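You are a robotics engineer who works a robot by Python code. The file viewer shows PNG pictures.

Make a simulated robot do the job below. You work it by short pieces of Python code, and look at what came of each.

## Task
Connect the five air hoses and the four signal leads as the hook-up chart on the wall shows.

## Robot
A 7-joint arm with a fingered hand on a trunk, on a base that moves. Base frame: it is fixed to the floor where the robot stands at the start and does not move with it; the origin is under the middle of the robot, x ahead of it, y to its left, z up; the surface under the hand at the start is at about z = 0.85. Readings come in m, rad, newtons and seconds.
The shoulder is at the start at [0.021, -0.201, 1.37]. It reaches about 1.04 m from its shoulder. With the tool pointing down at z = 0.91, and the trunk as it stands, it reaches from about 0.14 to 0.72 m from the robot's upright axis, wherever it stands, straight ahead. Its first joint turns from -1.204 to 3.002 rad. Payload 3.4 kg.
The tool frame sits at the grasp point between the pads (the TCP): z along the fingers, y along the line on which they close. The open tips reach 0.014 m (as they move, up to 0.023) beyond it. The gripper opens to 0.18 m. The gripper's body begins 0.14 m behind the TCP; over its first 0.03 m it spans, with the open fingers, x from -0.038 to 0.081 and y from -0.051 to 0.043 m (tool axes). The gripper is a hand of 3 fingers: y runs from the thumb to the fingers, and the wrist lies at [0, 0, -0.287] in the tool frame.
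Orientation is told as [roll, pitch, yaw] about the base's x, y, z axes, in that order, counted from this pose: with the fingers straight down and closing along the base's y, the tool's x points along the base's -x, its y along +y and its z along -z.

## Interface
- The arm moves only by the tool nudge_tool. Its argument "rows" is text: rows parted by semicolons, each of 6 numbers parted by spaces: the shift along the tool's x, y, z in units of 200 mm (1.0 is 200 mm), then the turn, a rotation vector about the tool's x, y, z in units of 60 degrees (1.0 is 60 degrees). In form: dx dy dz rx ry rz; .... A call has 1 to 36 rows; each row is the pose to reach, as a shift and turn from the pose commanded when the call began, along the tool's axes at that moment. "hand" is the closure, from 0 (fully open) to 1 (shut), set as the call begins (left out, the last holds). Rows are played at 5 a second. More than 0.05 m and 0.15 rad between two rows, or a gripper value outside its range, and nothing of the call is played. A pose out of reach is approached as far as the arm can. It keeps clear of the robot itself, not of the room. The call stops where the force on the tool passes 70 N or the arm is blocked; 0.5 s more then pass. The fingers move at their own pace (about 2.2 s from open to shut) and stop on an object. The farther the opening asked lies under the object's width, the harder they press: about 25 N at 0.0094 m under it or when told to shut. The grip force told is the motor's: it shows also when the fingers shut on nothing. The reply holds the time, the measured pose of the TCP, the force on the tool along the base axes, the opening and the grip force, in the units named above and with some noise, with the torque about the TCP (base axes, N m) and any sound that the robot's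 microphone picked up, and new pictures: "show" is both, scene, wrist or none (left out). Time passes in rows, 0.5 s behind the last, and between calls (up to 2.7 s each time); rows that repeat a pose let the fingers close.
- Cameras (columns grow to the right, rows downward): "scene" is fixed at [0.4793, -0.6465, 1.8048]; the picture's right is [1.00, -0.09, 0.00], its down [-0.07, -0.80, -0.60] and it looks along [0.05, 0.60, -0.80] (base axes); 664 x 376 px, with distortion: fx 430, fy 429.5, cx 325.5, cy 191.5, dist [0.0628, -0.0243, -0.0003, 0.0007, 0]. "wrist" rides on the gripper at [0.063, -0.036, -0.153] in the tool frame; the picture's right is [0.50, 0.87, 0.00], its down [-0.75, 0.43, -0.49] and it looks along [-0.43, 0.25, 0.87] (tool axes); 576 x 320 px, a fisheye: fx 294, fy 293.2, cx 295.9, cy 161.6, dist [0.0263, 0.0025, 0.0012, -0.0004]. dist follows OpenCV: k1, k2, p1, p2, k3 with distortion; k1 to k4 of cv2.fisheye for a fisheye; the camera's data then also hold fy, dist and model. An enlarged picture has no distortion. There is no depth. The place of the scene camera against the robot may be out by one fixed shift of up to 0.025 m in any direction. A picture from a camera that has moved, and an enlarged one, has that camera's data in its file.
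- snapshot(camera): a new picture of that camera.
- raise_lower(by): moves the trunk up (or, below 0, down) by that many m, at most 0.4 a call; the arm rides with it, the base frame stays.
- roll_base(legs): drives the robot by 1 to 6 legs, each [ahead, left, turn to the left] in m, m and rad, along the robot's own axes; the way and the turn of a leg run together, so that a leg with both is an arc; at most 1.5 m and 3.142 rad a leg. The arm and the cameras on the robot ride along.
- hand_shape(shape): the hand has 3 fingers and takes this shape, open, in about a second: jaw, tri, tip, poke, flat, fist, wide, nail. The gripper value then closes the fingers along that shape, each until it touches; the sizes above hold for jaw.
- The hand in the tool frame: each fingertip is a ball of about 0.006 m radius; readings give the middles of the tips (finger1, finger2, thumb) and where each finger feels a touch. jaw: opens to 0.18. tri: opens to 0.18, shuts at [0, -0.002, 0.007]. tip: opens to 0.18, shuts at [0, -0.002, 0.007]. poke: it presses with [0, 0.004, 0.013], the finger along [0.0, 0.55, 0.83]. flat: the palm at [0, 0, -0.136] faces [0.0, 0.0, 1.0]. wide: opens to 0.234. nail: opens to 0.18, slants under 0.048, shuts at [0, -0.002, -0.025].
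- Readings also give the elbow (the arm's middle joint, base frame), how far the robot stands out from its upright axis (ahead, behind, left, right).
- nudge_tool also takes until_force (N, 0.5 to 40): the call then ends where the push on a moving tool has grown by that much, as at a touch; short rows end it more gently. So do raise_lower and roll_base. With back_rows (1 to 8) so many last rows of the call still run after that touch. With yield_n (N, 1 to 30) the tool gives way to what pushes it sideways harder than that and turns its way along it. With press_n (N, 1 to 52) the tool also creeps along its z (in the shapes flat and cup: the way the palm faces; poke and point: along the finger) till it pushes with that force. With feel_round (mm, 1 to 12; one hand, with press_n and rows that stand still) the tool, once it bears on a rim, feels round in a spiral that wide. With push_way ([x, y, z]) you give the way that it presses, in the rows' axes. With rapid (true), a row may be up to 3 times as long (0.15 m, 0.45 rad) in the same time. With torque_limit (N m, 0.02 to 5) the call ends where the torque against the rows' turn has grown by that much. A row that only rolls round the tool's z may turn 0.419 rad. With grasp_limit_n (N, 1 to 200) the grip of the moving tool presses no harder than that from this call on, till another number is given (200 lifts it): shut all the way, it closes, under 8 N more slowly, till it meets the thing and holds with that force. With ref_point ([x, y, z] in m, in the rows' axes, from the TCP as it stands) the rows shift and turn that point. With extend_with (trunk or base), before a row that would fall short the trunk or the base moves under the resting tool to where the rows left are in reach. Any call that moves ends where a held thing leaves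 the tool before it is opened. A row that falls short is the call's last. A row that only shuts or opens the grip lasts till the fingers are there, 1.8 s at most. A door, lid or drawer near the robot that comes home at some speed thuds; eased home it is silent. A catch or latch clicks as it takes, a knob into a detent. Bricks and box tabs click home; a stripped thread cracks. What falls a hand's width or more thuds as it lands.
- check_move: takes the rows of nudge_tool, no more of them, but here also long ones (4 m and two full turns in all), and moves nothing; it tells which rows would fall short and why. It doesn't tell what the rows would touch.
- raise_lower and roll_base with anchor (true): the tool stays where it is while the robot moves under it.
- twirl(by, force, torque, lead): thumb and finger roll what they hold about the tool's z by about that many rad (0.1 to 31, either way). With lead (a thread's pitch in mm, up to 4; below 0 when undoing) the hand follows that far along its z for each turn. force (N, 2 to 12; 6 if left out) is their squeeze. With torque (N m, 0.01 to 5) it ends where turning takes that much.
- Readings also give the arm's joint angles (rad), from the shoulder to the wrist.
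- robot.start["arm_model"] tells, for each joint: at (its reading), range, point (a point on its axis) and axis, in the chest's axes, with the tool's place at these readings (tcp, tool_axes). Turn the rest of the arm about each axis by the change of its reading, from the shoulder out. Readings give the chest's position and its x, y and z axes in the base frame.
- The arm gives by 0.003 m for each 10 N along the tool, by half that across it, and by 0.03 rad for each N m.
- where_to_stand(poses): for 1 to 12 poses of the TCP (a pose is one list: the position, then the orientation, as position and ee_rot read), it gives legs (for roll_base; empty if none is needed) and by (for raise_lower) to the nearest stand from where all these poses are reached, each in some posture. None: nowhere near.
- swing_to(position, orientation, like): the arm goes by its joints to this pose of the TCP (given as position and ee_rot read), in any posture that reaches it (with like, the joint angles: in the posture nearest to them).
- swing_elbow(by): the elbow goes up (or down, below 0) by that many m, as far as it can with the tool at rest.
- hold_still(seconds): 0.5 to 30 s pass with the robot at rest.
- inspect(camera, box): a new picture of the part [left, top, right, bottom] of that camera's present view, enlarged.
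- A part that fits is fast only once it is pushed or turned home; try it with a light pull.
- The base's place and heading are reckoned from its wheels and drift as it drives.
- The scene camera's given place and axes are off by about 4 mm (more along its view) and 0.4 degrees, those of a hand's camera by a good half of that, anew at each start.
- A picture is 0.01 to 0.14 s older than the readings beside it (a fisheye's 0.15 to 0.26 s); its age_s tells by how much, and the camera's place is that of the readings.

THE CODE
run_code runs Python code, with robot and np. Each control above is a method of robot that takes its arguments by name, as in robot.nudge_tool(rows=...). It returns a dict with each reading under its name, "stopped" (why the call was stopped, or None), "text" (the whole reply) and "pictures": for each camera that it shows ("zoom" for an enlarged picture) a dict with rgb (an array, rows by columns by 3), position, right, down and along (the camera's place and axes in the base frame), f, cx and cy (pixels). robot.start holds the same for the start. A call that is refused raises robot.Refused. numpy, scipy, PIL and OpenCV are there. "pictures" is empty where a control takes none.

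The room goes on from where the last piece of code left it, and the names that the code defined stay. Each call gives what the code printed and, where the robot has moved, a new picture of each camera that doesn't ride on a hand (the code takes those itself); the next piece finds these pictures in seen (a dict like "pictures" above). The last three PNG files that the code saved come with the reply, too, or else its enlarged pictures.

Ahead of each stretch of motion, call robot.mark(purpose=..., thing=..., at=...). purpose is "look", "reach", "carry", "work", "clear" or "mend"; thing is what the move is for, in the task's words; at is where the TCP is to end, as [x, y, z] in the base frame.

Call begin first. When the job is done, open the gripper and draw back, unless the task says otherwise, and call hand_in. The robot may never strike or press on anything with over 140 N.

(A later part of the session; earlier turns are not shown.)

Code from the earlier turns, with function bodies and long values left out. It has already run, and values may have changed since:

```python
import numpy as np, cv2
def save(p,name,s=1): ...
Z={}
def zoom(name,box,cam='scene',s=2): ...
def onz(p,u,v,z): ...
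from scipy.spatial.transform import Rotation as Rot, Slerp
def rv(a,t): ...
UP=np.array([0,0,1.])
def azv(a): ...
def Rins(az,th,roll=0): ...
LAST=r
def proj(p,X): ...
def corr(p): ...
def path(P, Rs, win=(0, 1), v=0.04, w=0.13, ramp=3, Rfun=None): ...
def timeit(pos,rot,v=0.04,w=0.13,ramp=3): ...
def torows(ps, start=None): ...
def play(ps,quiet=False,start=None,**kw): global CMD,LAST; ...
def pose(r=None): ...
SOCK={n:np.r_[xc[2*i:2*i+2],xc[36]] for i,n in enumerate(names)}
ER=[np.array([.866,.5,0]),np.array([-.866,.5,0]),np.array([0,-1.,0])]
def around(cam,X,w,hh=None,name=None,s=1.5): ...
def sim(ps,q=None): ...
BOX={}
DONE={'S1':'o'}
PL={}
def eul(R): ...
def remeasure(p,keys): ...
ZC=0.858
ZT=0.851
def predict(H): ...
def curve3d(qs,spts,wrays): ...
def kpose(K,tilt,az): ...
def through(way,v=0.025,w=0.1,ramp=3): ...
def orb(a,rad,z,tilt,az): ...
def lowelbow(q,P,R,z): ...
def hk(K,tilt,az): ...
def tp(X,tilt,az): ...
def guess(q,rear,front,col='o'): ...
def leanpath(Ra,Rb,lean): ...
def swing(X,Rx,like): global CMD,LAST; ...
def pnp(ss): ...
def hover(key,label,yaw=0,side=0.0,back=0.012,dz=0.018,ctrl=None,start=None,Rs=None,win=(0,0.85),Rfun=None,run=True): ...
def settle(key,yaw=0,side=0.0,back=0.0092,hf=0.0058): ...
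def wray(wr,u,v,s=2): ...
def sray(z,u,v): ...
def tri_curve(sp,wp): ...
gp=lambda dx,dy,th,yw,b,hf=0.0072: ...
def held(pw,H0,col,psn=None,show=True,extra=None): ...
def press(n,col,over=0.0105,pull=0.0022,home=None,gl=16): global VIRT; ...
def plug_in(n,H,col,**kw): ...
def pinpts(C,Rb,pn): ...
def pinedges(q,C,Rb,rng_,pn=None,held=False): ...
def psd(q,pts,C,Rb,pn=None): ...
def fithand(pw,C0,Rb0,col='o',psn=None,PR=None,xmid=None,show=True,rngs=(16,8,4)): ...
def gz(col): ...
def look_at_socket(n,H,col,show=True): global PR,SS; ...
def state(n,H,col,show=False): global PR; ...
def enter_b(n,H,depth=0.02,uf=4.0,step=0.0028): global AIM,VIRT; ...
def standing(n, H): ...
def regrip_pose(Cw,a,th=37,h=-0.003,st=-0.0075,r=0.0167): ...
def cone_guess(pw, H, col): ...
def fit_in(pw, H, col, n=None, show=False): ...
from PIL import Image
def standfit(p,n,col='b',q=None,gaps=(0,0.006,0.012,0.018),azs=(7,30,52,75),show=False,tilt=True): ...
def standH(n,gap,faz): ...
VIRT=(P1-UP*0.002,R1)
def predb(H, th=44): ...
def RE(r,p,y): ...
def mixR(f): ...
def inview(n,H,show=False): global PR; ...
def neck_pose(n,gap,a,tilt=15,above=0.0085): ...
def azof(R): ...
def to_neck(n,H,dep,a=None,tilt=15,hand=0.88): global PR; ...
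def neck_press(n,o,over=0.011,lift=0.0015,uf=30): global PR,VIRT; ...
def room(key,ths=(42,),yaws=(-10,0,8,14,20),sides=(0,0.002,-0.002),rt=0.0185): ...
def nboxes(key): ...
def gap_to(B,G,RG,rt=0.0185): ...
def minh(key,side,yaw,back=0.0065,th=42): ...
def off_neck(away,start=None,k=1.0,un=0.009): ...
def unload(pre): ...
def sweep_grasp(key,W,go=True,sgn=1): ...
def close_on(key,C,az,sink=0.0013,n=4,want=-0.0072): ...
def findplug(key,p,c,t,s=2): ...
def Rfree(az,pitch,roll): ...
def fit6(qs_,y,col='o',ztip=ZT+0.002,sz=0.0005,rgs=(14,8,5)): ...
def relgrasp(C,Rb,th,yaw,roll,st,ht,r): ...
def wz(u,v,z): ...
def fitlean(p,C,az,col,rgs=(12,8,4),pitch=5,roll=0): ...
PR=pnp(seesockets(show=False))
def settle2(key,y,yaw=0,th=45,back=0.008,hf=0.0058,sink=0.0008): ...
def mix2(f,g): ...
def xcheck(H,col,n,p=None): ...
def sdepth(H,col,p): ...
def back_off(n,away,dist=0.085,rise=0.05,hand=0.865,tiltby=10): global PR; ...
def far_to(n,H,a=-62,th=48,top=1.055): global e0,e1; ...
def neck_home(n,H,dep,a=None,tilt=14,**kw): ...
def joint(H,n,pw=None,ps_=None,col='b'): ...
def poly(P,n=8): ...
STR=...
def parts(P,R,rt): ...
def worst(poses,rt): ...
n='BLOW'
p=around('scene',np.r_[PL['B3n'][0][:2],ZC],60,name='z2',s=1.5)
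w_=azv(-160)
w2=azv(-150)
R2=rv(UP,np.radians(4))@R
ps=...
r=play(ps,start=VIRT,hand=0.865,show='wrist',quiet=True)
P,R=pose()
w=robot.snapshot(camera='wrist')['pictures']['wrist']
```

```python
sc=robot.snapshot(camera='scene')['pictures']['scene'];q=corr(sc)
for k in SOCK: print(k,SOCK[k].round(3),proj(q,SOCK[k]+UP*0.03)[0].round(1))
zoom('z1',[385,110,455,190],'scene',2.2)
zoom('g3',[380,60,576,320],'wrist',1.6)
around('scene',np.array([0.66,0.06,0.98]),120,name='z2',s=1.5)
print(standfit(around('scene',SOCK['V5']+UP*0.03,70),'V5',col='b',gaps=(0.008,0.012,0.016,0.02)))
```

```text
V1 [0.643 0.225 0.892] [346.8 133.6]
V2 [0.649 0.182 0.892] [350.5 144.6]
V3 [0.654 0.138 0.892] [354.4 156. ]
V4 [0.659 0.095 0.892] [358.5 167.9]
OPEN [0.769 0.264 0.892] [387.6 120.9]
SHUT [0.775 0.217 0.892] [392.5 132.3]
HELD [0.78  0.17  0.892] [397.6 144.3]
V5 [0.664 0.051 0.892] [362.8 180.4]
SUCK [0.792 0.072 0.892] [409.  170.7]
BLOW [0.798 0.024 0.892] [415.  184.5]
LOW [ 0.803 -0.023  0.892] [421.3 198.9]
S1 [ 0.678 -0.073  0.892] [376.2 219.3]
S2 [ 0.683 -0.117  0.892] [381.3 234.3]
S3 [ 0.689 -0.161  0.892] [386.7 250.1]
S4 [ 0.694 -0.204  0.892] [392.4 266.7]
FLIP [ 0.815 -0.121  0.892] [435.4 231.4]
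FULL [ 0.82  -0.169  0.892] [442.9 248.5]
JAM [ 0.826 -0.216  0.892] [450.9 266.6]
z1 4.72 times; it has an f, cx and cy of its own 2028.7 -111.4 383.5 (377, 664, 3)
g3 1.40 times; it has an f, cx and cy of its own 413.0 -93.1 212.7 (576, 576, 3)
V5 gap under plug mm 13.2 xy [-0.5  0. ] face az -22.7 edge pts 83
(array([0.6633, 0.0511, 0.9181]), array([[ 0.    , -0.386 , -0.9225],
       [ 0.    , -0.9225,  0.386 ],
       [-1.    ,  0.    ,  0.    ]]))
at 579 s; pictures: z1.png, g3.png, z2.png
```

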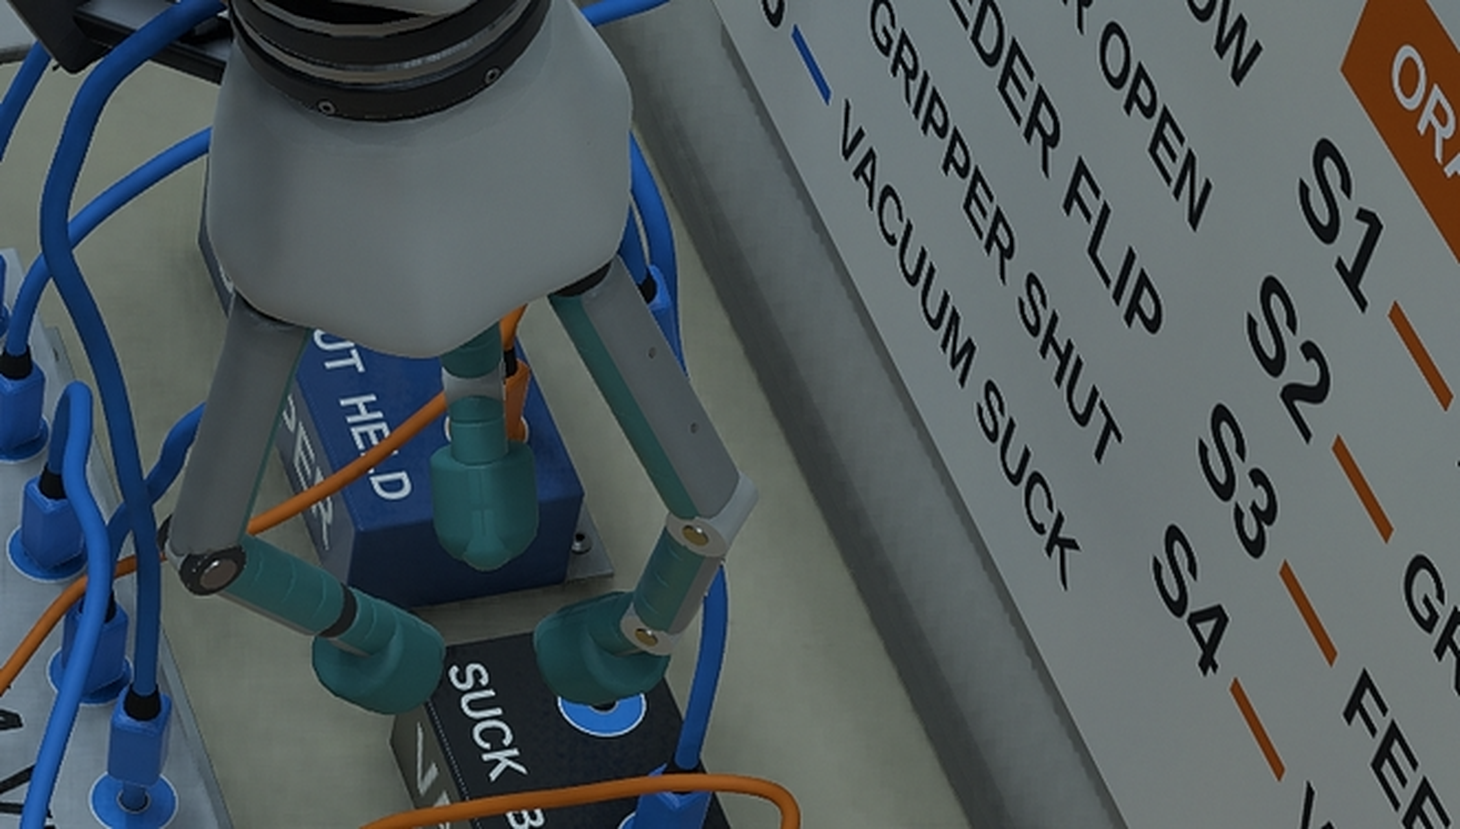

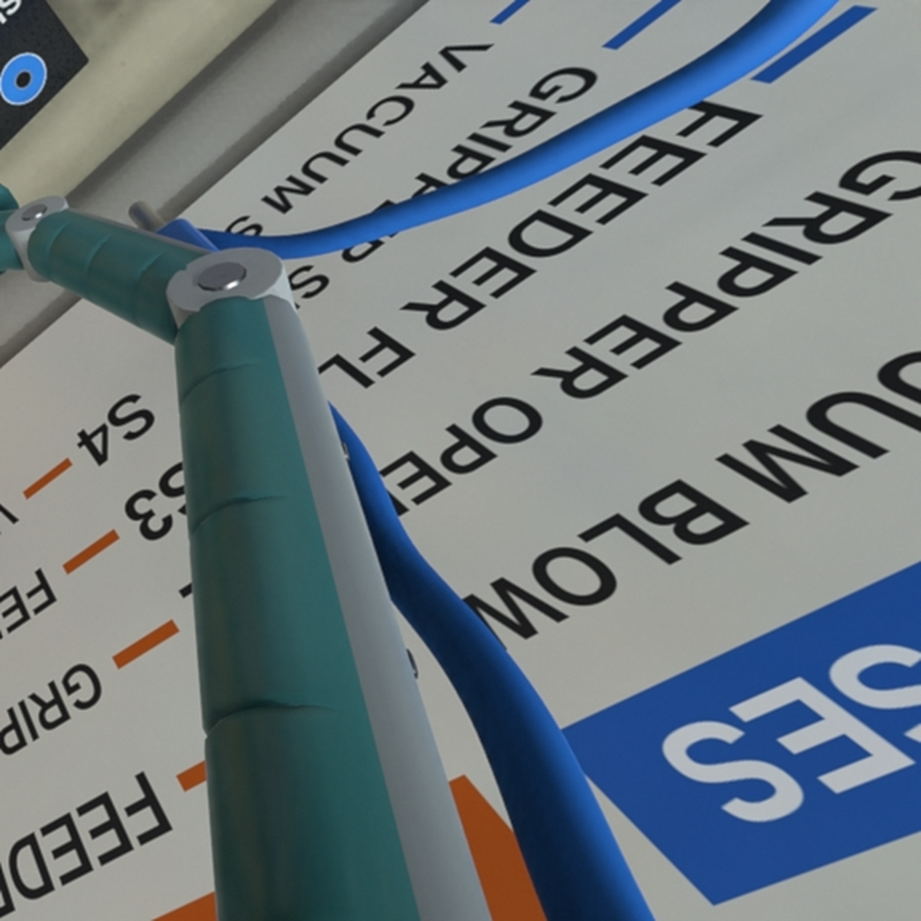

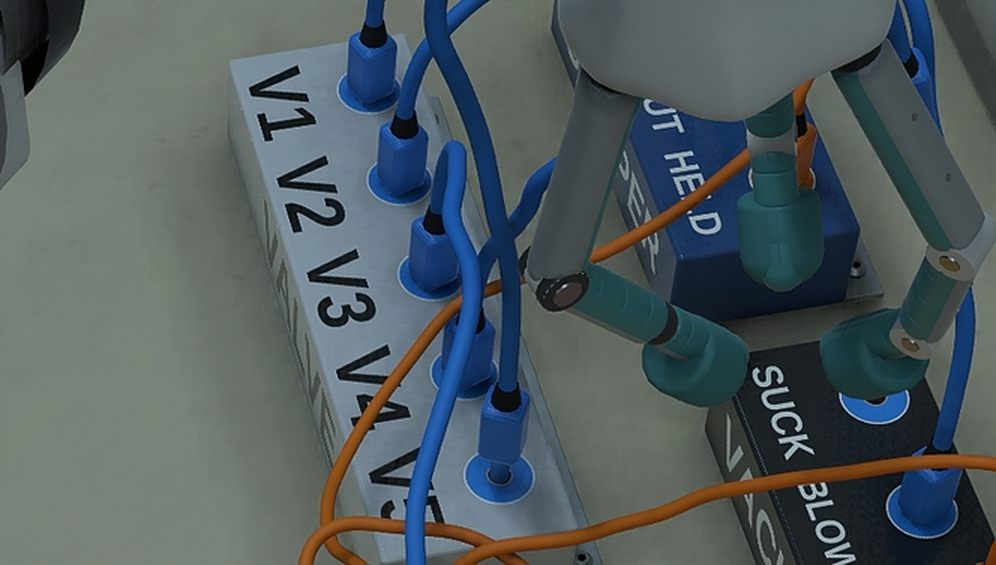

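```python
q=corr(sc)
for u,v in [(480,748),(470,560),(452,380),(465,263),(1008,640),(800,215)]: print((u,v),onz(q,u/2,v/2,ZT).round(3))
qs=corr(Z['z1']);qw=corr(Z['g3'])
def cross2(o1,d1,o2,d2):
    A=np.c_[d1,-d2];t=np.linalg.lstsq(A,o2-o1,rcond=None)[0];a,b=o1+t[0]*d1,o2+t[1]*d2;return (a+b)/2,np.linalg.norm(a-b)
def rayp(q,u,v):
    d=q['along']+q['right']*(u-q['cx'])/q['f']+q['down']*(v-q['cy'])/q['f'];return np.array(q['position']),d/np.linalg.norm(d)
print('plug rear',cross2(*rayp(qs,650/2.2,288/2.2),*rayp(qw,215/1.6,258/1.6)))
print(BOX.keys(),LAST['joint angles'],[j['range'] for j in robot.start['arm_model']['joints']] if 'joints' in robot.start['arm_model'] else robot.start['arm_model'])
```

```text
(480, 748) [ 0.339 -0.388  0.851]
(470, 560) [ 0.323 -0.169  0.851]
(452, 380) [0.29  0.109 0.851]
(465, 263) [0.301 0.337 0.851]
(1008, 640) [ 0.938 -0.329  0.851]
(800, 215) [0.844 0.395 0.851]
plug rear (array([0.7728, 0.0562, 1.0661]), np.float64(0.0006828646994380247))
dict_keys(['V', 'G', 'Vac', 'S', 'F']) [1.625, 0.974, -1.787, 1.792, 1.391, -1.201, 0.688] {'at': [1.12609, 1.73852, -0.90478, 2.15932, 1.75091, -1.7188, -1.11404], 'range': [[-1.15192, 2.96706], [-0.40143, 2.56563], [-2.56563, 2.56563], [0.03491, 2.51327], [-2.86234, 2.86234], [-2.00713, 2.00713], [-3.00197, 3.00197]], 'point': [[0.0185, -0.1175, 0.0013], [0.0185, -0.1924, 0.0018], [0.0011, -0.3062, 0.0108], [-0.0085, -0.5758, 0.039], [0.1054, -0.5545, 0.0616], [0.3489, -0.508, 0.0975], [0.3491, -0.5087, 0.0425]], 'axis': [[0.0, -1.0, 0.0063], [-0.4292, -0.0056, -0.9032], [-0.1508, -0.9855, 0.0778], [-0.2127, 0.1092, 0.971], [0.8867, 0.4391, 0.1449], [0.442, -0.8969, 0.0132], [0.0036, -0.013, -0.9999]], 'slides': [False, False, False, False, False, False, False], 'tcp': [0.35, -0.5117, -0.1897],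 'tool_axes': [[-1.0, -0.0011, -0.0035], [-0.001, 0.9999, -0.013], [0.0036, -0.013, -0.9999]]}
at 579 s; pictures: none, as the robot has not moved
```

```python
P0,R0v=pose()
# where the hose crosses the bracket, in the tool frame
zz=around('scene',np.array([0.68,0.04,1.2]),90);q=corr(zz)
ec=np.array([0.868,-0.496,0]);nrm=R0v@np.cross(ec,UP)
for nm,(u,v) in dict(cross=(345,378),knobtop=(195,280),knobout=(137,330),knoblow=(222,438),brk_knob=(245,365),brk_body=(392,410)).items():
    o,d=rayp(q,u/1.5,v/1.5);X=o+d*((P0-o)@nrm)/(d@nrm);T=R0v.T@(X-P0);print(nm,X.round(3),'r %.3f z %.3f'%(T@ec,T[2]))
def Rcam(ca,tl):
    # camera at azimuth ca, hand leaning toward the camera side by tl
    R=Rins(ca-119.7,0);return rv(np.cross(UP,azv(ca)),np.radians(tl))@R
print(np.degrees(np.arctan2(*(Rcam(30,0)@ec)[1::-1])),Rcam(30,20)[:,2])
BT=ec*0.052+np.array([0,0,-0.172])
for ca,tl,B in [(20,0,(0.6,-0.04,1.19)),(-10,0,(0.58,-0.03,1.19)),(-30,0,(0.57,-0.02,1.19)),(-50,0,(0.56,-0.02,1.19)),(-70,0,(0.55,0.0,1.19))]:
    R=Rcam(ca,tl);P=np.array(B)-R@BT
    cs=np.linspace(137,ca,12)[1:];ps=[]
    for f,c in zip(np.linspace(0,1,12)[1:],cs):
        R_=Rcam(c,tl*f);ps.append(((P0+R0v@BT)*(1-f)+np.array(B)*f-R_@BT,R_))
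    t=robot.check_move(rows=torows(ps)[0])['text'];print(ca,t[:330].replace('\n',' | '),sim(ps)[-1].round(2))
```

```text
cross [0.644 0.002 1.213] r 0.051 z -0.175
knobtop [0.619 0.02  1.223] r 0.081 z -0.189
knobout [0.611 0.033 1.199] r 0.099 z -0.167
knoblow [0.627 0.026 1.177] r 0.084 z -0.142
brk_knob [0.629 0.017 1.204] r 0.074 z -0.168
brk_body [ 0.652 -0.004  1.21 ] r 0.042 z -0.171
30.044881296942222 [-0.2962 -0.171  -0.9397]
20 every row is in reach | fingertips at the last pose, as now bent (base frame): [[0.565, -0.069, 1.01], [0.534, -0.064, 1.01], [0.554, -0.039, 1.01]] [ 1.61  1.2  -1.82  2.15  1.46 -1.38  2.87  0.    0.31 -0.33  1.38]
-10 would fall short: row 10, 11 (row 10: joint 6, 7 at its end (1 is at the shoulder); short by 0.005 m and 0.087 rad; another posture of the arm reaches the last pose; with extend_with the robot looks for a place from which the rows are in reach) | fingertips at the last pose, as now bent (base frame): [[0.535, -0.038, 1.01], [0.51, [ 1.44  1.16 -1.63  2.22  1.42 -1.46  2.98  0.16  0.32 -0.32  1.35]
-30 would fall short: row 9, 10, 11 (row 9: joint 6, 7 at its end (1 is at the shoulder); short by 0.01 m and 0.157 rad; another posture of the arm reaches the last pose; with extend_with the robot looks for a place from which the rows are in reach) | fingertips at the last pose, as now bent (base frame): [[0.525, -0.012, 1.01], [0.50 [ 1.23  1.1  -1.39  2.23  1.37 -1.56  2.98  0.28  0.33 -0.31  1.31]
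-50 would fall short: row 8, 9, 10, 11 (row 8: joint 6, 7 at its end (1 is at the shoulder); short by 0.01 m and 0.157 rad; another posture of the arm reaches the last pose; with extend_with the robot looks for a place from which the rows are in reach) | fingertips at the last pose, as now bent (base frame): [[0.52, 0.003, 1.01], [0.5 [ 1.03  1.03 -1.15  2.22  1.32 -1.68  2.98  0.38  0.34 -0.29  1.27]
-70 would fall short: row 7, 8, 9, 10, 11 (row 7: joint 6, 7 at its end (1 is at the shoulder); short by 0.008 m and 0.105 rad; another posture of the arm reaches the last pose; with extend_with the robot looks for a place from which the rows are in reach) | fingertips at the last pose, as now bent (base frame): [[0.52, 0.035, 1.01],  [ 0.62  0.69 -0.62  2.19  1.05 -1.99  2.98  0.48  0.32 -0.21  1.14]
at 579 s; pictures: scene, 2507_zoom.png
```

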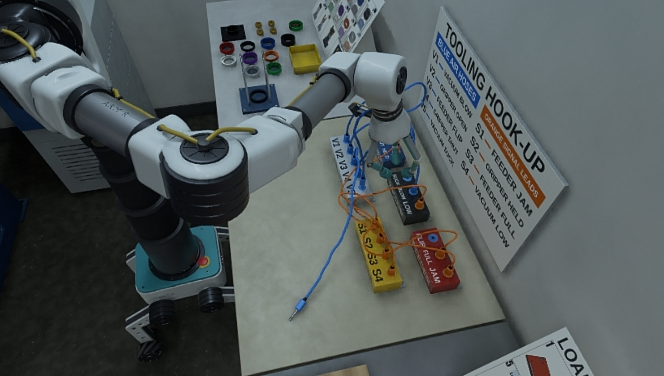

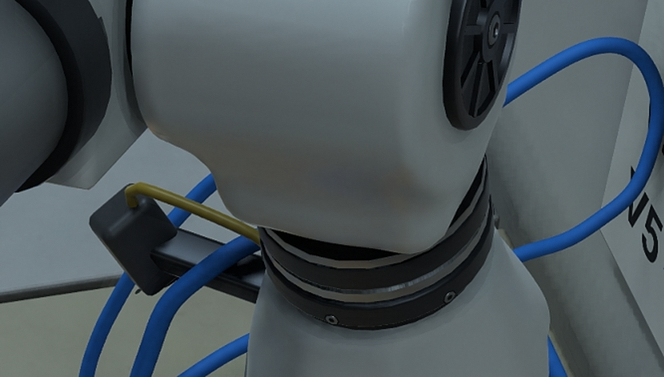

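```python
def Rt(ca,tau,t): return rv(np.cross(UP,azv(tau)),np.radians(t))@Rins(ca-119.7,0)
BT=ec*0.055+np.array([0,0,-0.175])
B0=P0+R0v@BT;print(B0,np.degrees(Rot.from_matrix(Rt(139.7,200,14.4)@R0v.T).magnitude()))
from scipy.interpolate import PchipInterpolator as PC
def crane(keys,v=0.02,w=0.11,ramp=3):
    # keys: (B, camera azimuth, lean azimuth, lean)
    K=np.array([np.r_[B,ca,t*np.cos(np.radians(tau)),t*np.sin(np.radians(tau))] for B,ca,tau,t in keys])
    d=np.r_[0,np.cumsum(np.linalg.norm(np.diff(K[:,:3],axis=0),axis=1)+0.0025*np.linalg.norm(np.diff(K[:,3:],axis=0),axis=1))]
    X=PC(d,K)(np.linspace(0,d[-1],401));Rs=[Rt(x[3],np.degrees(np.arctan2(x[5],x[4])),np.hypot(x[4],x[5])) for x in X]
    return timeit(np.array([x[:3]-R@BT for x,R in zip(X,Rs)]),Rot.from_matrix(Rs),v,w,ramp)
k0=(B0,139.7,200,14.4)
for ca,tau,t in [(-30,-90,30),(-50,-90,45),(-70,-90,45),(-70,-110,50),(-50,-110,50),(-50,-70,45),(-70,-70,50),(-90,-90,55)]:
    keys=[k0,((0.62,-0.05,1.2),60,-120,14),((0.58,-0.06,1.19),10,tau,t*0.6),((0.55,-0.04,1.17),ca,tau,t)]
    ps=crane(keys,v=0.045,w=0.145);s_=sim(ps)
    ps2=crane([keys[-1],((0.54,0.0,0.97),ca,tau,t)],v=0.045);s2=sim(ps2,s_[-1,:7])
    print(ca,tau,t,len(ps),s_[-1].round(2),'maxerr',s_[:,7].max().round(2),'| low',s2[-1].round(2))
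```

```text
[0.6414 0.0043 1.2126] 0.21734108373923436
-30 -90 30 24 [ 1.76  1.28 -2.03  2.28  1.68 -0.85  2.98  0.21  0.29 -0.35  1.39] maxerr 0.21 | low [ 0.04  0.52 -0.31  2.    0.93 -1.51  2.98  0.1   0.16 -0.19  1.04]
-50 -90 45 26 [ 2.45  0.91 -2.55  2.17  2.84 -0.41  2.98  0.26  0.32 -0.27  1.55] maxerr 0.3 | low [ 1.67  0.82 -2.43  1.88  2.77 -0.2   2.92  0.    0.41 -0.23  1.38]
-70 -90 45 29 [ 2.45  0.8  -2.55  2.1   2.84 -0.4   2.98  0.36  0.33 -0.24  1.58] maxerr 0.36 | low [ 1.7   0.76 -2.46  1.8   2.84 -0.25  2.98  0.09  0.42 -0.22  1.39]
-70 -110 50 29 [ 0.61  1.25 -0.78  2.29  1.42 -0.76  2.98  0.41  0.25 -0.35  1.27] maxerr 0.41 | low [ 0.32 -0.38  0.62  1.92  0.31 -1.91  2.98  0.11  0.2   0.13  1.04]
-50 -110 50 26 [ 0.77  1.33 -1.03  2.32  1.41 -0.64  2.98  0.31  0.24 -0.36  1.3 ] maxerr 0.31 | low [ 0.14 -0.35  0.43  1.96  0.51 -1.81  2.87  0.    0.15  0.11  1.02]
-50 -70 45 27 [ 2.36  0.86 -2.55  2.02  2.84 -0.73  2.98  0.2   0.34 -0.26  1.54] maxerr 0.2 | low [ 1.7   0.75 -2.47  1.78  2.84 -0.5   2.98  0.01  0.42 -0.21  1.39]
-70 -70 50 29 [ 2.28  0.79 -2.55  1.86  2.84 -0.85  2.98  0.26  0.36 -0.24  1.54] maxerr 0.26 | low [ 1.68  0.72 -2.43  1.65  2.84 -0.64  2.98  0.14  0.43 -0.2   1.38]
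-90 -90 55 31 [ 2.3   0.87 -2.55  1.87  2.84 -0.63  2.98  0.33  0.35 -0.26  1.53] maxerr 0.33 | low [ 1.59  0.85 -2.28  1.67  2.84 -0.46  2.98  0.2   0.4  -0.24  1.36]
at 579 s; pictures: none, as the robot has not moved
```

```python
zoom('z1',[270,120,420,330],'scene',3)
w=robot.snapshot(camera='wrist')['pictures']['wrist'];save(w,'w.png',2)
print({k:(v[0].round(3),v[2]) for k,v in BOX.items()})
import os;print(os.cpu_count())
try:
    import numba;print('numba')
except Exception as e: print(e)
```

```text
z1 1.80 times; it has an f, cx and cy of its own 774.1 297.1 128.5 (377, 664, 3)
{'V': (array([0.641, 0.135, 0.872]), array([0.0328, 0.1135, 0.0204])), 'G': (array([0.762, 0.214, 0.872]), array([0.0327, 0.0755, 0.0204])), 'Vac': (array([0.785, 0.022, 0.872]), array([0.0325, 0.0755, 0.0204])), 'S': (array([ 0.673, -0.141,  0.872]), array([0.0329, 0.0919, 0.0204])), 'F': (array([ 0.808, -0.171,  0.872]), array([0.0328, 0.0756, 0.0204]))}
2
No module named 'numba'
at 579 s; pictures: z1.png, w.png
```

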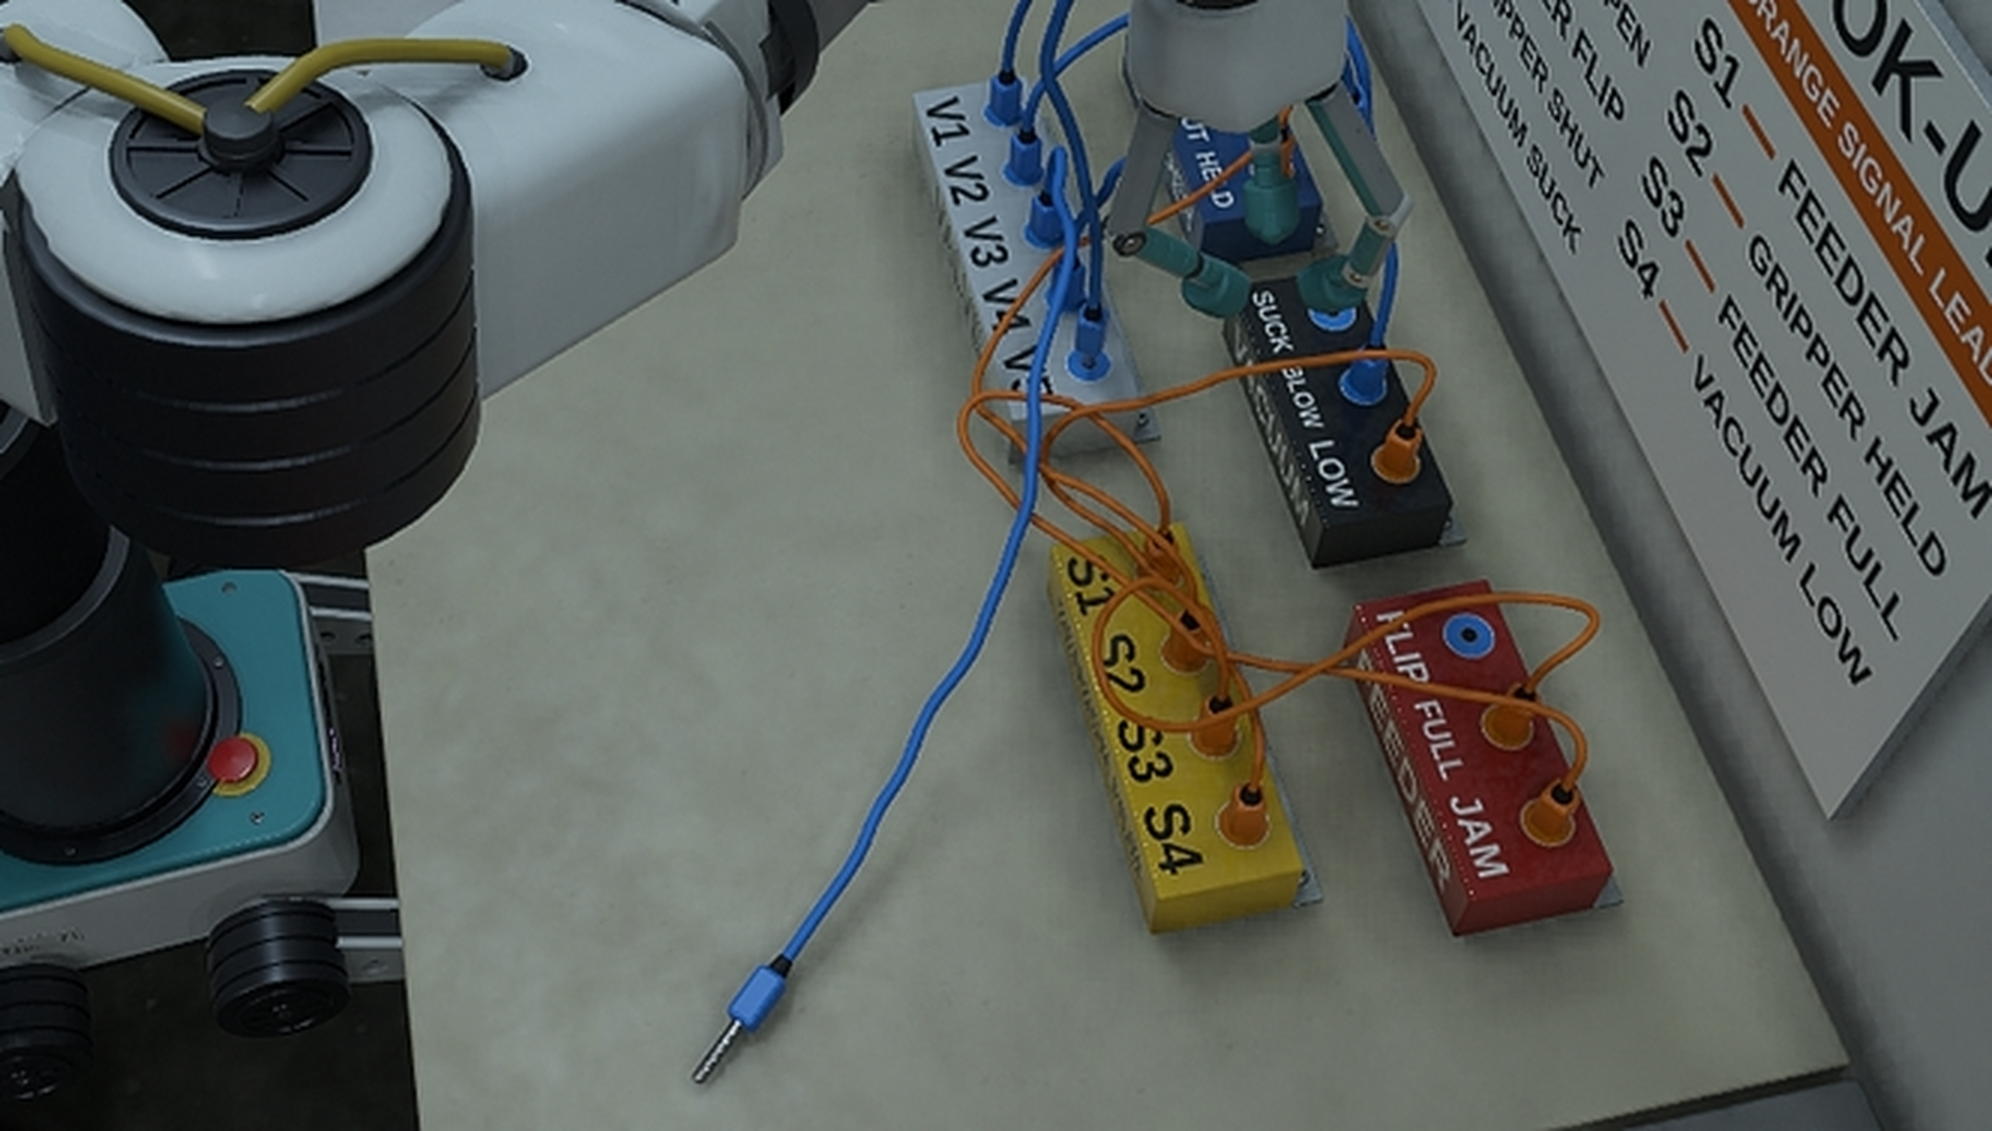

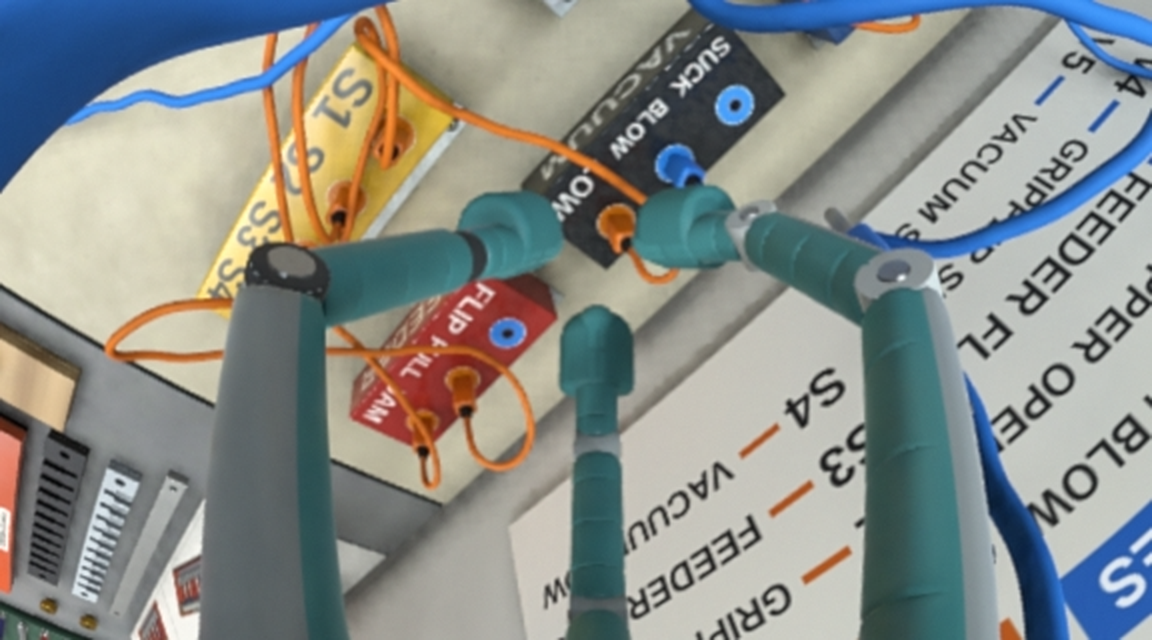

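```python
wr=corr(w);qs=corr(Z['z1'])
S3=lambda L:[((u+.5)/3-.5,(v+.5)/3-.5) for u,v in L]
B3s=[(1048,195),(1052,165),(1060,152),(1062,190),(1070,235),(1060,300),(1040,360),(1033,420),(1032,490),(1015,550),(990,610),(965,665),(930,710),(910,765),(880,810),(855,865),(820,915),(788,960)]
for x,o in zip(*(lambda wp:(wp,curve3d(qs,S3(B3s),[wray(wr,*x) for x in wp])))([(335,22),(300,55),(262,82),(215,95),(175,103),(135,97),(80,118)])): print('B3',x,o)
FULLs=[(1528,690),(1545,665),(1590,635),(1595,612),(1560,598),(1490,595),(1420,608),(1370,640),(1310,680),(1250,712),(1190,728),(1140,720),(1105,685),(1100,635),(1120,595),(1155,582),(1195,605),(1220,650),(1222,700)]
wp=[(468,420),(480,455),(505,467),(530,440),(523,395),(490,360),(440,348),(380,353),(335,352),(210,355),(150,360),(108,352),(130,322),(170,307),(220,303)]
for x,o in zip(wp,curve3d(qs,S3(FULLs),[wray(wr,*x) for x in wp])): print('FULL',x,o)
JAMs=[(1567,790),(1582,755),(1565,720),(1500,700),(1420,682),(1330,668),(1240,658),(1210,630),(1170,585),(1110,525),(1050,480),(1010,435),(980,405)]
wp=[(424,455),(432,484),(437,455),(420,415),(395,385),(370,358),(338,330)]
for x,o in zip(wp,curve3d(qs,S3(JAMs),[wray(wr,*x) for x in wp])): print('JAM',x,o)
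LOWs=[(1410,425),(1432,380),(1415,357),(1340,357),(1260,370),(1190,392),(1130,408),(1080,410),(1050,440),(1048,480),(1080,520),(1130,560),(1180,605),(1225,655),(1255,710),(1257,780)]
wp=[(635,258),(655,278),(635,195),(590,165),(540,140),(480,123),(430,100),(390,65),(360,30),(378,50),(385,100),(370,160)]
for x,o in zip(wp,curve3d(qs,S3(LOWs),[wray(wr,*x) for x in wp])): print('LOW',x,o)
```

```text
B3 (335, 22) [([0.629, -0.002, 1.106], np.float64(0.0)), ([0.623, -0.025, 1.002], np.float64(0.0)), ([0.621, -0.037, 0.951], np.float64(0.0)), ([0.618, -0.045, 0.911], np.float64(0.0))]
B3 (300, 55) [([0.628, -0.009, 1.105], np.float64(0.0)), ([0.623, -0.033, 1.024], np.float64(0.0)), ([0.618, -0.057, 0.945], np.float64(0.4))]
B3 (262, 82) [([0.627, -0.013, 1.113], np.float64(0.0)), ([0.621, -0.043, 1.032], np.float64(0.0)), ([0.615, -0.068, 0.968], np.float64(0.0)), ([0.615, -0.07, 0.961], np.float64(0.0))]
B3 (215, 95) [([0.624, -0.015, 1.12], np.float64(0.1)), ([0.615, -0.053, 1.037], np.float64(2.1)), ([0.599, -0.098, 0.936], np.float64(0.0))]
B3 (175, 103) [([0.622, -0.019, 1.12], np.float64(0.7)), ([0.583, -0.123, 0.918], np.float64(0.0))]
B3 (135, 97) [([0.619, -0.021, 1.123], np.float64(2.6)), ([0.556, -0.151, 0.887], np.float64(0.0))]
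B3 (80, 118) [([0.531, -0.188, 0.879], np.float64(0.0))]
FULL (468, 420) [([0.823, -0.168, 0.927], np.float64(0.1)), ([0.797, -0.143, 0.963], np.float64(0.1))]
FULL (480, 455) [([0.831, -0.168, 0.952], np.float64(0.1)), ([0.812, -0.151, 0.974], np.float64(0.1))]
FULL (505, 467) [([0.844, -0.161, 0.959], np.float64(0.1)), ([0.834, -0.153, 0.97], np.float64(0.0))]
FULL (530, 440) [([0.854, -0.146, 0.942], np.float64(0.1)), ([0.85, -0.143, 0.946], np.float64(0.1))]
FULL (523, 395) [([0.85, -0.142, 0.906], np.float64(0.0)), ([0.829, -0.127, 0.933], np.float64(0.1))]
FULL (490, 360) [([0.799, -0.124, 0.928], np.float64(0.0))]
FULL (440, 348) [([0.77, -0.134, 0.931], np.float64(0.1))]
FULL (380, 353) [([0.743, -0.153, 0.94], np.float64(0.1))]
FULL (335, 352) [([0.723, -0.166, 0.944], np.float64(0.1))]
FULL (210, 355) [([0.668, -0.194, 0.966], np.float64(0.1)), ([0.662, -0.156, 1.006], np.float64(0.1))]
FULL (150, 360) [([0.644, -0.2, 0.985], np.float64(0.1)), ([0.642, -0.16, 1.022], np.float64(0.1))]
FULL (108, 352) [([0.626, -0.18, 1.012], np.float64(0.0)), ([0.626, -0.176, 1.017], np.float64(0.0))]
FULL (130, 322) [([0.627, -0.169, 1.003], np.float64(0.2))]
FULL (170, 307) [([0.639, -0.182, 0.967], np.float64(0.1)), ([0.638, -0.151, 1.001], np.float64(0.1))]
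FULL (220, 303) [([0.66, -0.181, 0.944], np.float64(0.1)), ([0.654, -0.141, 0.994], np.float64(0.1))]
JAM (424, 455) [([0.805, -0.19, 0.952], np.float64(0.1))]
JAM (432, 484) [([0.823, -0.204, 0.956], np.float64(0.0)), ([0.821, -0.202, 0.958], np.float64(0.1))]
JAM (437, 455) [([0.832, -0.209, 0.923], np.float64(0.1)), ([0.816, -0.19, 0.945], np.float64(0.0))]
JAM (420, 415) [([0.79, -0.175, 0.939], np.float64(0.0))]
JAM (395, 385) [([0.764, -0.166, 0.939], np.float64(0.1))]
JAM (370, 358) [([0.742, -0.16, 0.939], np.float64(0.0))]
JAM (338, 330) [([0.717, -0.155, 0.941], np.float64(0.1))]
LOW (635, 258) [([0.805, -0.023, 0.931], np.float64(0.1)), ([0.778, -0.017, 0.971], np.float64(0.1))]
LOW (655, 278) [([0.809, -0.02, 0.95], np.float64(0.1)), ([0.795, -0.017, 0.969], np.float64(0.1))]
LOW (635, 195) [([0.766, 0.0, 0.949], np.float64(0.0))]
LOW (590, 165) [([0.738, -0.005, 0.953], np.float64(0.0))]
LOW (540, 140) [([0.713, -0.013, 0.956], np.float64(0.0))]
LOW (480, 123) [([0.688, -0.024, 0.963], np.float64(0.0)), ([0.745, -0.065, 0.735], np.float64(0.0)), ([0.746, -0.066, 0.728], np.float64(0.0))]
LOW (430, 100) [([0.668, -0.031, 0.966], np.float64(0.1)), ([0.686, -0.055, 0.847], np.float64(0.1))]
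LOW (390, 65) [([0.647, -0.031, 0.967], np.float64(0.1)), ([0.652, -0.047, 0.89], np.float64(0.1))]
LOW (360, 30) [([0.63, -0.033, 0.949], np.float64(0.1)), ([0.63, -0.038, 0.922], np.float64(0.1))]
LOW (378, 50) [([0.64, -0.031, 0.963], np.float64(0.1)), ([0.642, -0.043, 0.902], np.float64(0.1))]
LOW (385, 100) [([0.654, -0.039, 0.978], np.float64(0.1)), ([0.663, -0.062, 0.892], np.float64(0.1))]
LOW (370, 160) [([0.662, -0.053, 0.998], np.float64(0.0)), ([0.677, -0.088, 0.899], np.float64(0.1))]
at 579 s; pictures: none, as the robot has not moved
```

```python
import time
et=np.cross(UP,ec)
KAX=np.array([-0.43,0.25,0.87]);KAX/=np.linalg.norm(KAX);KR=np.c_[np.cross(et,KAX),et,KAX];KC=ec*0.0845+UP*(-0.166)
def caps(rt=0.021):
    k=rt-0.0195;ch=np.array([[rt,0.007,0.0065],[0.046+0.7*k,-0.022,0.009],[0.060+0.35*k,-0.073,0.0095],[0.036,-0.14,0.011]]);L=[]
    for e in ER:
        for a,b in zip(ch[:-1],ch[1:]): L.append((e*a[0]+UP*a[1],e*b[0]+UP*b[1],b[2]))
    L+=[(UP*-0.15,UP*-0.155,0.042),(UP*-0.16,UP*-0.24,0.037),(UP*-0.275,UP*-0.30,0.055),(ec*0.03+UP*-0.165,ec*0.08+UP*-0.163,0.007)]
    return np.array([x[0] for x in L]),np.array([x[1]-x[0] for x in L]),np.array([x[2] for x in L])
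CA,CD,CR=caps();CL=(CD**2).sum(1)
def sdbox(Q,hf,rd=0.002):
    d=np.abs(Q)-(hf-rd);o=np.maximum(d,0);lo=np.sqrt((o*o).sum(1));ins=lo<1e-9;nn=o/np.maximum(lo,1e-9)[:,None]
    if ins.any(): nn[ins]=np.eye(3)[d[ins].argmax(1)]
    return np.where(ins,d.max(1),lo)-rd,nn*np.sign(Q)
def sdhand(Q):
    V=Q[:,None]-CA;t=np.clip((V*CD).sum(2)/CL,0,1);V=V-t[...,None]*CD;l=np.sqrt((V*V).sum(2));d=l-CR;j=d.argmin(1);i=np.arange(len(Q))
    d1,n1=d[i,j],V[i,j]/l[i,j][:,None];d2,n2=sdbox((Q-KC)@KR,np.array([0.0125,0.0125,0.018]));m=d2<d1
    return np.where(m,d2,d1),np.where(m[:,None],n2@KR.T,n1)
class Hose:
    def __init__(s,pts,Lg=0.11,mu=0.7,fr=0.0,mp=0.15,nh=24,base=None):
        s.l=0.02;N=nh+5;pts=np.array(pts,float);t=np.r_[0,np.cumsum(np.linalg.norm(np.diff(pts,axis=0),axis=1))]
        from scipy.interpolate import CubicSpline
        D=CubicSpline(t,pts)(np.linspace(0,t[-1],500));t=np.r_[0,np.cumsum(np.linalg.norm(np.diff(D,axis=0),axis=1))];s.len0=t[-1]
        X=np.array([np.interp(np.linspace(0,t[-1],N-1),t,D[:,j]) for j in range(3)]).T;s.x=np.vstack([pts[0]-UP*s.l,X]);s.v=s.x*0
        w=0.3;s.m=np.full(N,w*s.l/9.81);s.m[-4:]+=w*mp/9.81/4;s.kb=np.full(N-2,w*Lg**3/s.l);s.kb[-2:]*=6;s.kb[0]*=2;s.mu=mu;s.fr=fr*w*Lg**2;s.mf=np.zeros((N-2,3))
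        W=[];
        for i in range(1,N-1):
            for f in (0.25,0.5,0.75,1): r=np.zeros(N);r[i]=1-f;r[i+1]=f;W.append(r)
        s.W=np.array(W);s.rad=np.full(len(W),0.0033);s.rad[-11:-6]=0.0075;s.fh=np.zeros((len(W),3));s.fe=s.fh.copy();s.dt=4e-4;s.prev=None;s.touch=0
    def run(s,ps,per=0.1,hold=0.0):
        ps=[s.prev or ps[0]]+list(ps);n=int(per/s.dt);Rr=Rot.from_matrix([x[1] for x in ps]);tt=np.linspace(0,len(ps)-1,(len(ps)-1)*n+1)
        tt=np.r_[tt,np.full(int(hold/s.dt),tt[-1])];RS=Slerp(np.arange(len(ps)),Rr)(tt).as_matrix();PS=np.array([np.interp(tt,np.arange(len(ps)),[x[0][j] for x in ps]) for j in range(3)]).T
        x,v,dt,W=s.x,s.v,s.dt,s.W;Q0=None;k0=None;M=s.m[:,None];S0=W@x
        for it,(P,R) in enumerate(zip(PS,RS)):
            e=np.diff(x,axis=0);L=np.sqrt((e*e).sum(1))[:,None];t=e/L;kap=np.diff(t,axis=0);mo=s.kb[:,None]*kap
            if k0 is not None:
                dk=kap-k0;mo=mo+s.kb.min()*dk/dt*0.002
                if s.fr: s.mf+=s.kb.min()*3*dk;s.mf*=np.minimum(1,s.fr/(np.sqrt((s.mf**2).sum(1))+1e-12))[:,None];mo=mo+s.mf
            k0=kap;g=np.zeros_like(t);g[1:]+=mo;g[:-1]-=mo;g=(g-t*(g*t).sum(1)[:,None])/L+t*(600*(L-s.l))
            F=np.zeros_like(x);F[1:]-=g;F[:-1]+=g;F[:,2]-=s.m*9.81
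            S=W@x;Q=(S-P)@R
            if it%20==0: near=np.where(sdhand(Q)[0]<0.016)[0];mk=np.ones(len(S),bool);mk[near]=False;s.fh[mk]=0
            G=np.zeros_like(S)
            if len(near) and Q0 is not None:
                d,nn=sdhand(Q[near]);N_=np.maximum(s.rad[near]-d,0)*200;f=s.fh[near]-120*(Q[near]-Q0[near]);f-=nn*(f*nn).sum(1)[:,None];f*=np.minimum(1,s.mu*N_/(np.sqrt((f*f).sum(1))+1e-12))[:,None];s.fh[near]=f;G[near]=(f+nn*N_[:,None])@R.T;s.touch=N_.sum()
            else: s.touch=0
            N_=np.maximum(s.rad+ZT-S[:,2],0)*200*((S[:,0]>0.305-0.09*S[:,1])&(S[:,1]>-0.38)&(S[:,2]>ZT-0.01));f=s.fe-120*(S-S0);f[:,2]=0;f*=np.minimum(1,s.mu*N_/(np.sqrt((f*f).sum(1))+1e-12))[:,None];s.fe=f;G+=f;G[:,2]+=N_
            Q0=Q;S0=S;F+=W.T@G;v+=dt*(F/M-12*v);v[:2]=0;x+=dt*v
        s.prev=ps[-1];return s
    def hooked(s):
        # crossings of the half plane above the bracket
        P,R=s.prev;Q=(s.x-P)@R;a=Q@et;o=[]
        for i in np.where(a[:-1]*a[1:]<0)[0]:
            c=Q[i]+(Q[i+1]-Q[i])*a[i]/(a[i]-a[i+1]);o.append((round(i*s.l,2),round(c@ec,3),round(c[2],3)))
        return o
def plot(frames,name='sim.png',sc=900):
    ims=[]
    for x,(P,R) in frames:
        views=[]
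        for ax in ((0,1),(0,2),(1,2)):
            im=np.full((420 if ax==(0,1) else 420,500,3),255,np.uint8);o={0:0.30,1:-0.25,2:0.84}
            f=lambda X:(int((X[ax[0]]-o[ax[0]])*sc),int(419-(X[ax[1]]-o[ax[1]])*sc))
            for b in BOX.values():
                C=np.array([b[0]+b[1]@(b[2]*np.array([i,j,k])) for i in(-1,1) for j in(-1,1) for k in(-1,1)]);cv2.fillConvexPoly(im,cv2.convexHull(np.array([f(c) for c in C])),(200,200,200))
            for a,d,r in zip(CA,CD,CR): cv2.line(im,f(P+R@a),f(P+R@(a+d)),(150,200,190) if r>0.008 else (0,0,0),int(2*r*sc))
            C=np.array([P+R@(KC+KR@(np.array([0.0125,0.0125,0.018])*np.array([i,j,k]))) for i in(-1,1) for j in(-1,1) for k in(-1,1)]);cv2.fillConvexPoly(im,cv2.convexHull(np.array([f(c) for c in C])),(60,60,60))
            for S_,col in OTH: cv2.polylines(im,[np.array([f(c) for c in S_])],False,col,1)
            cv2.polylines(im,[np.array([f(c) for c in x])],False,(0,0,255),3);cv2.line(im,f(x[-4]),f(x[-1]),(255,0,0),4);views.append(im)
        ims.append(np.hstack(views))
    Image.fromarray(np.vstack(ims)).save(name)
B3c=np.array([(0.654,0.138,0.928),(0.652,0.125,0.975),(0.648,0.08,0.995),(0.635,0.02,0.98),(0.621,-0.037,0.955),(0.6,-0.098,0.93),(0.556,-0.151,0.887),(0.531,-0.188,0.879),(0.49,-0.234,0.865),(0.45,-0.28,0.855)])
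FULLc=np.array([(0.82,-0.169,0.92),(0.831,-0.168,0.952),(0.844,-0.161,0.959),(0.852,-0.145,0.944),(0.829,-0.127,0.933),(0.799,-0.124,0.928),(0.77,-0.134,0.931),(0.743,-0.153,0.94),(0.723,-0.166,0.944),(0.668,-0.194,0.966),(0.644,-0.2,0.985),(0.626,-0.178,1.014),(0.638,-0.151,1.001),(0.654,-0.141,0.994),(0.68,-0.15,0.96),(0.689,-0.161,0.92)])
OTH=[(B3c,(0,160,255)),(FULLc,(255,140,0)),(STR['LOW'][0],(255,140,0))]
T=lambda r,t,z:P0+R0v@(ec*r+et*t+UP*z)
print(T(0.055,0.03,-0.16),T(0.055,-0.03,-0.16))
sg=1 if T(0.055,0.03,-0.16)[1]<T(0.055,-0.03,-0.16)[1] else -1
init=[(0.663,0.051,0.944),(0.66,0.047,1.0),(0.645,0.02,1.09),T(0.06,sg*0.028,-0.145),T(0.054,0,-0.177),T(0.04,-sg*0.04,-0.178),(0.73,0.045,1.17),(0.773,0.056,1.07),(0.78,0.058,1.01)]
fr=[]
for Lg,f_ in ((0.10,0.0),(0.13,0.0),(0.10,0.3)):
    t0=time.time();Hs=Hose(init,Lg,fr=f_).run([(P0,R0v)],hold=1.0);print(Lg,Hs.len0,Hs.x[-4].round(3),Hs.hooked(),time.time()-t0);fr.append((Hs.x.copy(),Hs.prev))
plot(fr)
```

```text
[0.6636 0.0281 1.2045] [ 0.6263 -0.0171  1.1917]
0.1 0.5884763175745402 [0.74  0.038 1.075] [(np.float64(0.3), np.float64(0.05), np.float64(-0.174))] 1.4662339687347412
0.13 0.5884763175745402 [0.777 0.037 1.109] [(np.float64(0.3), np.float64(0.05), np.float64(-0.174))] 1.1516425609588623
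0.1 0.5884763175745402 [0.744 0.041 1.075] [(np.float64(0.3), np.float64(0.051), np.float64(-0.173))] 1.3832457065582275
at 579 s; pictures: sim.png
```

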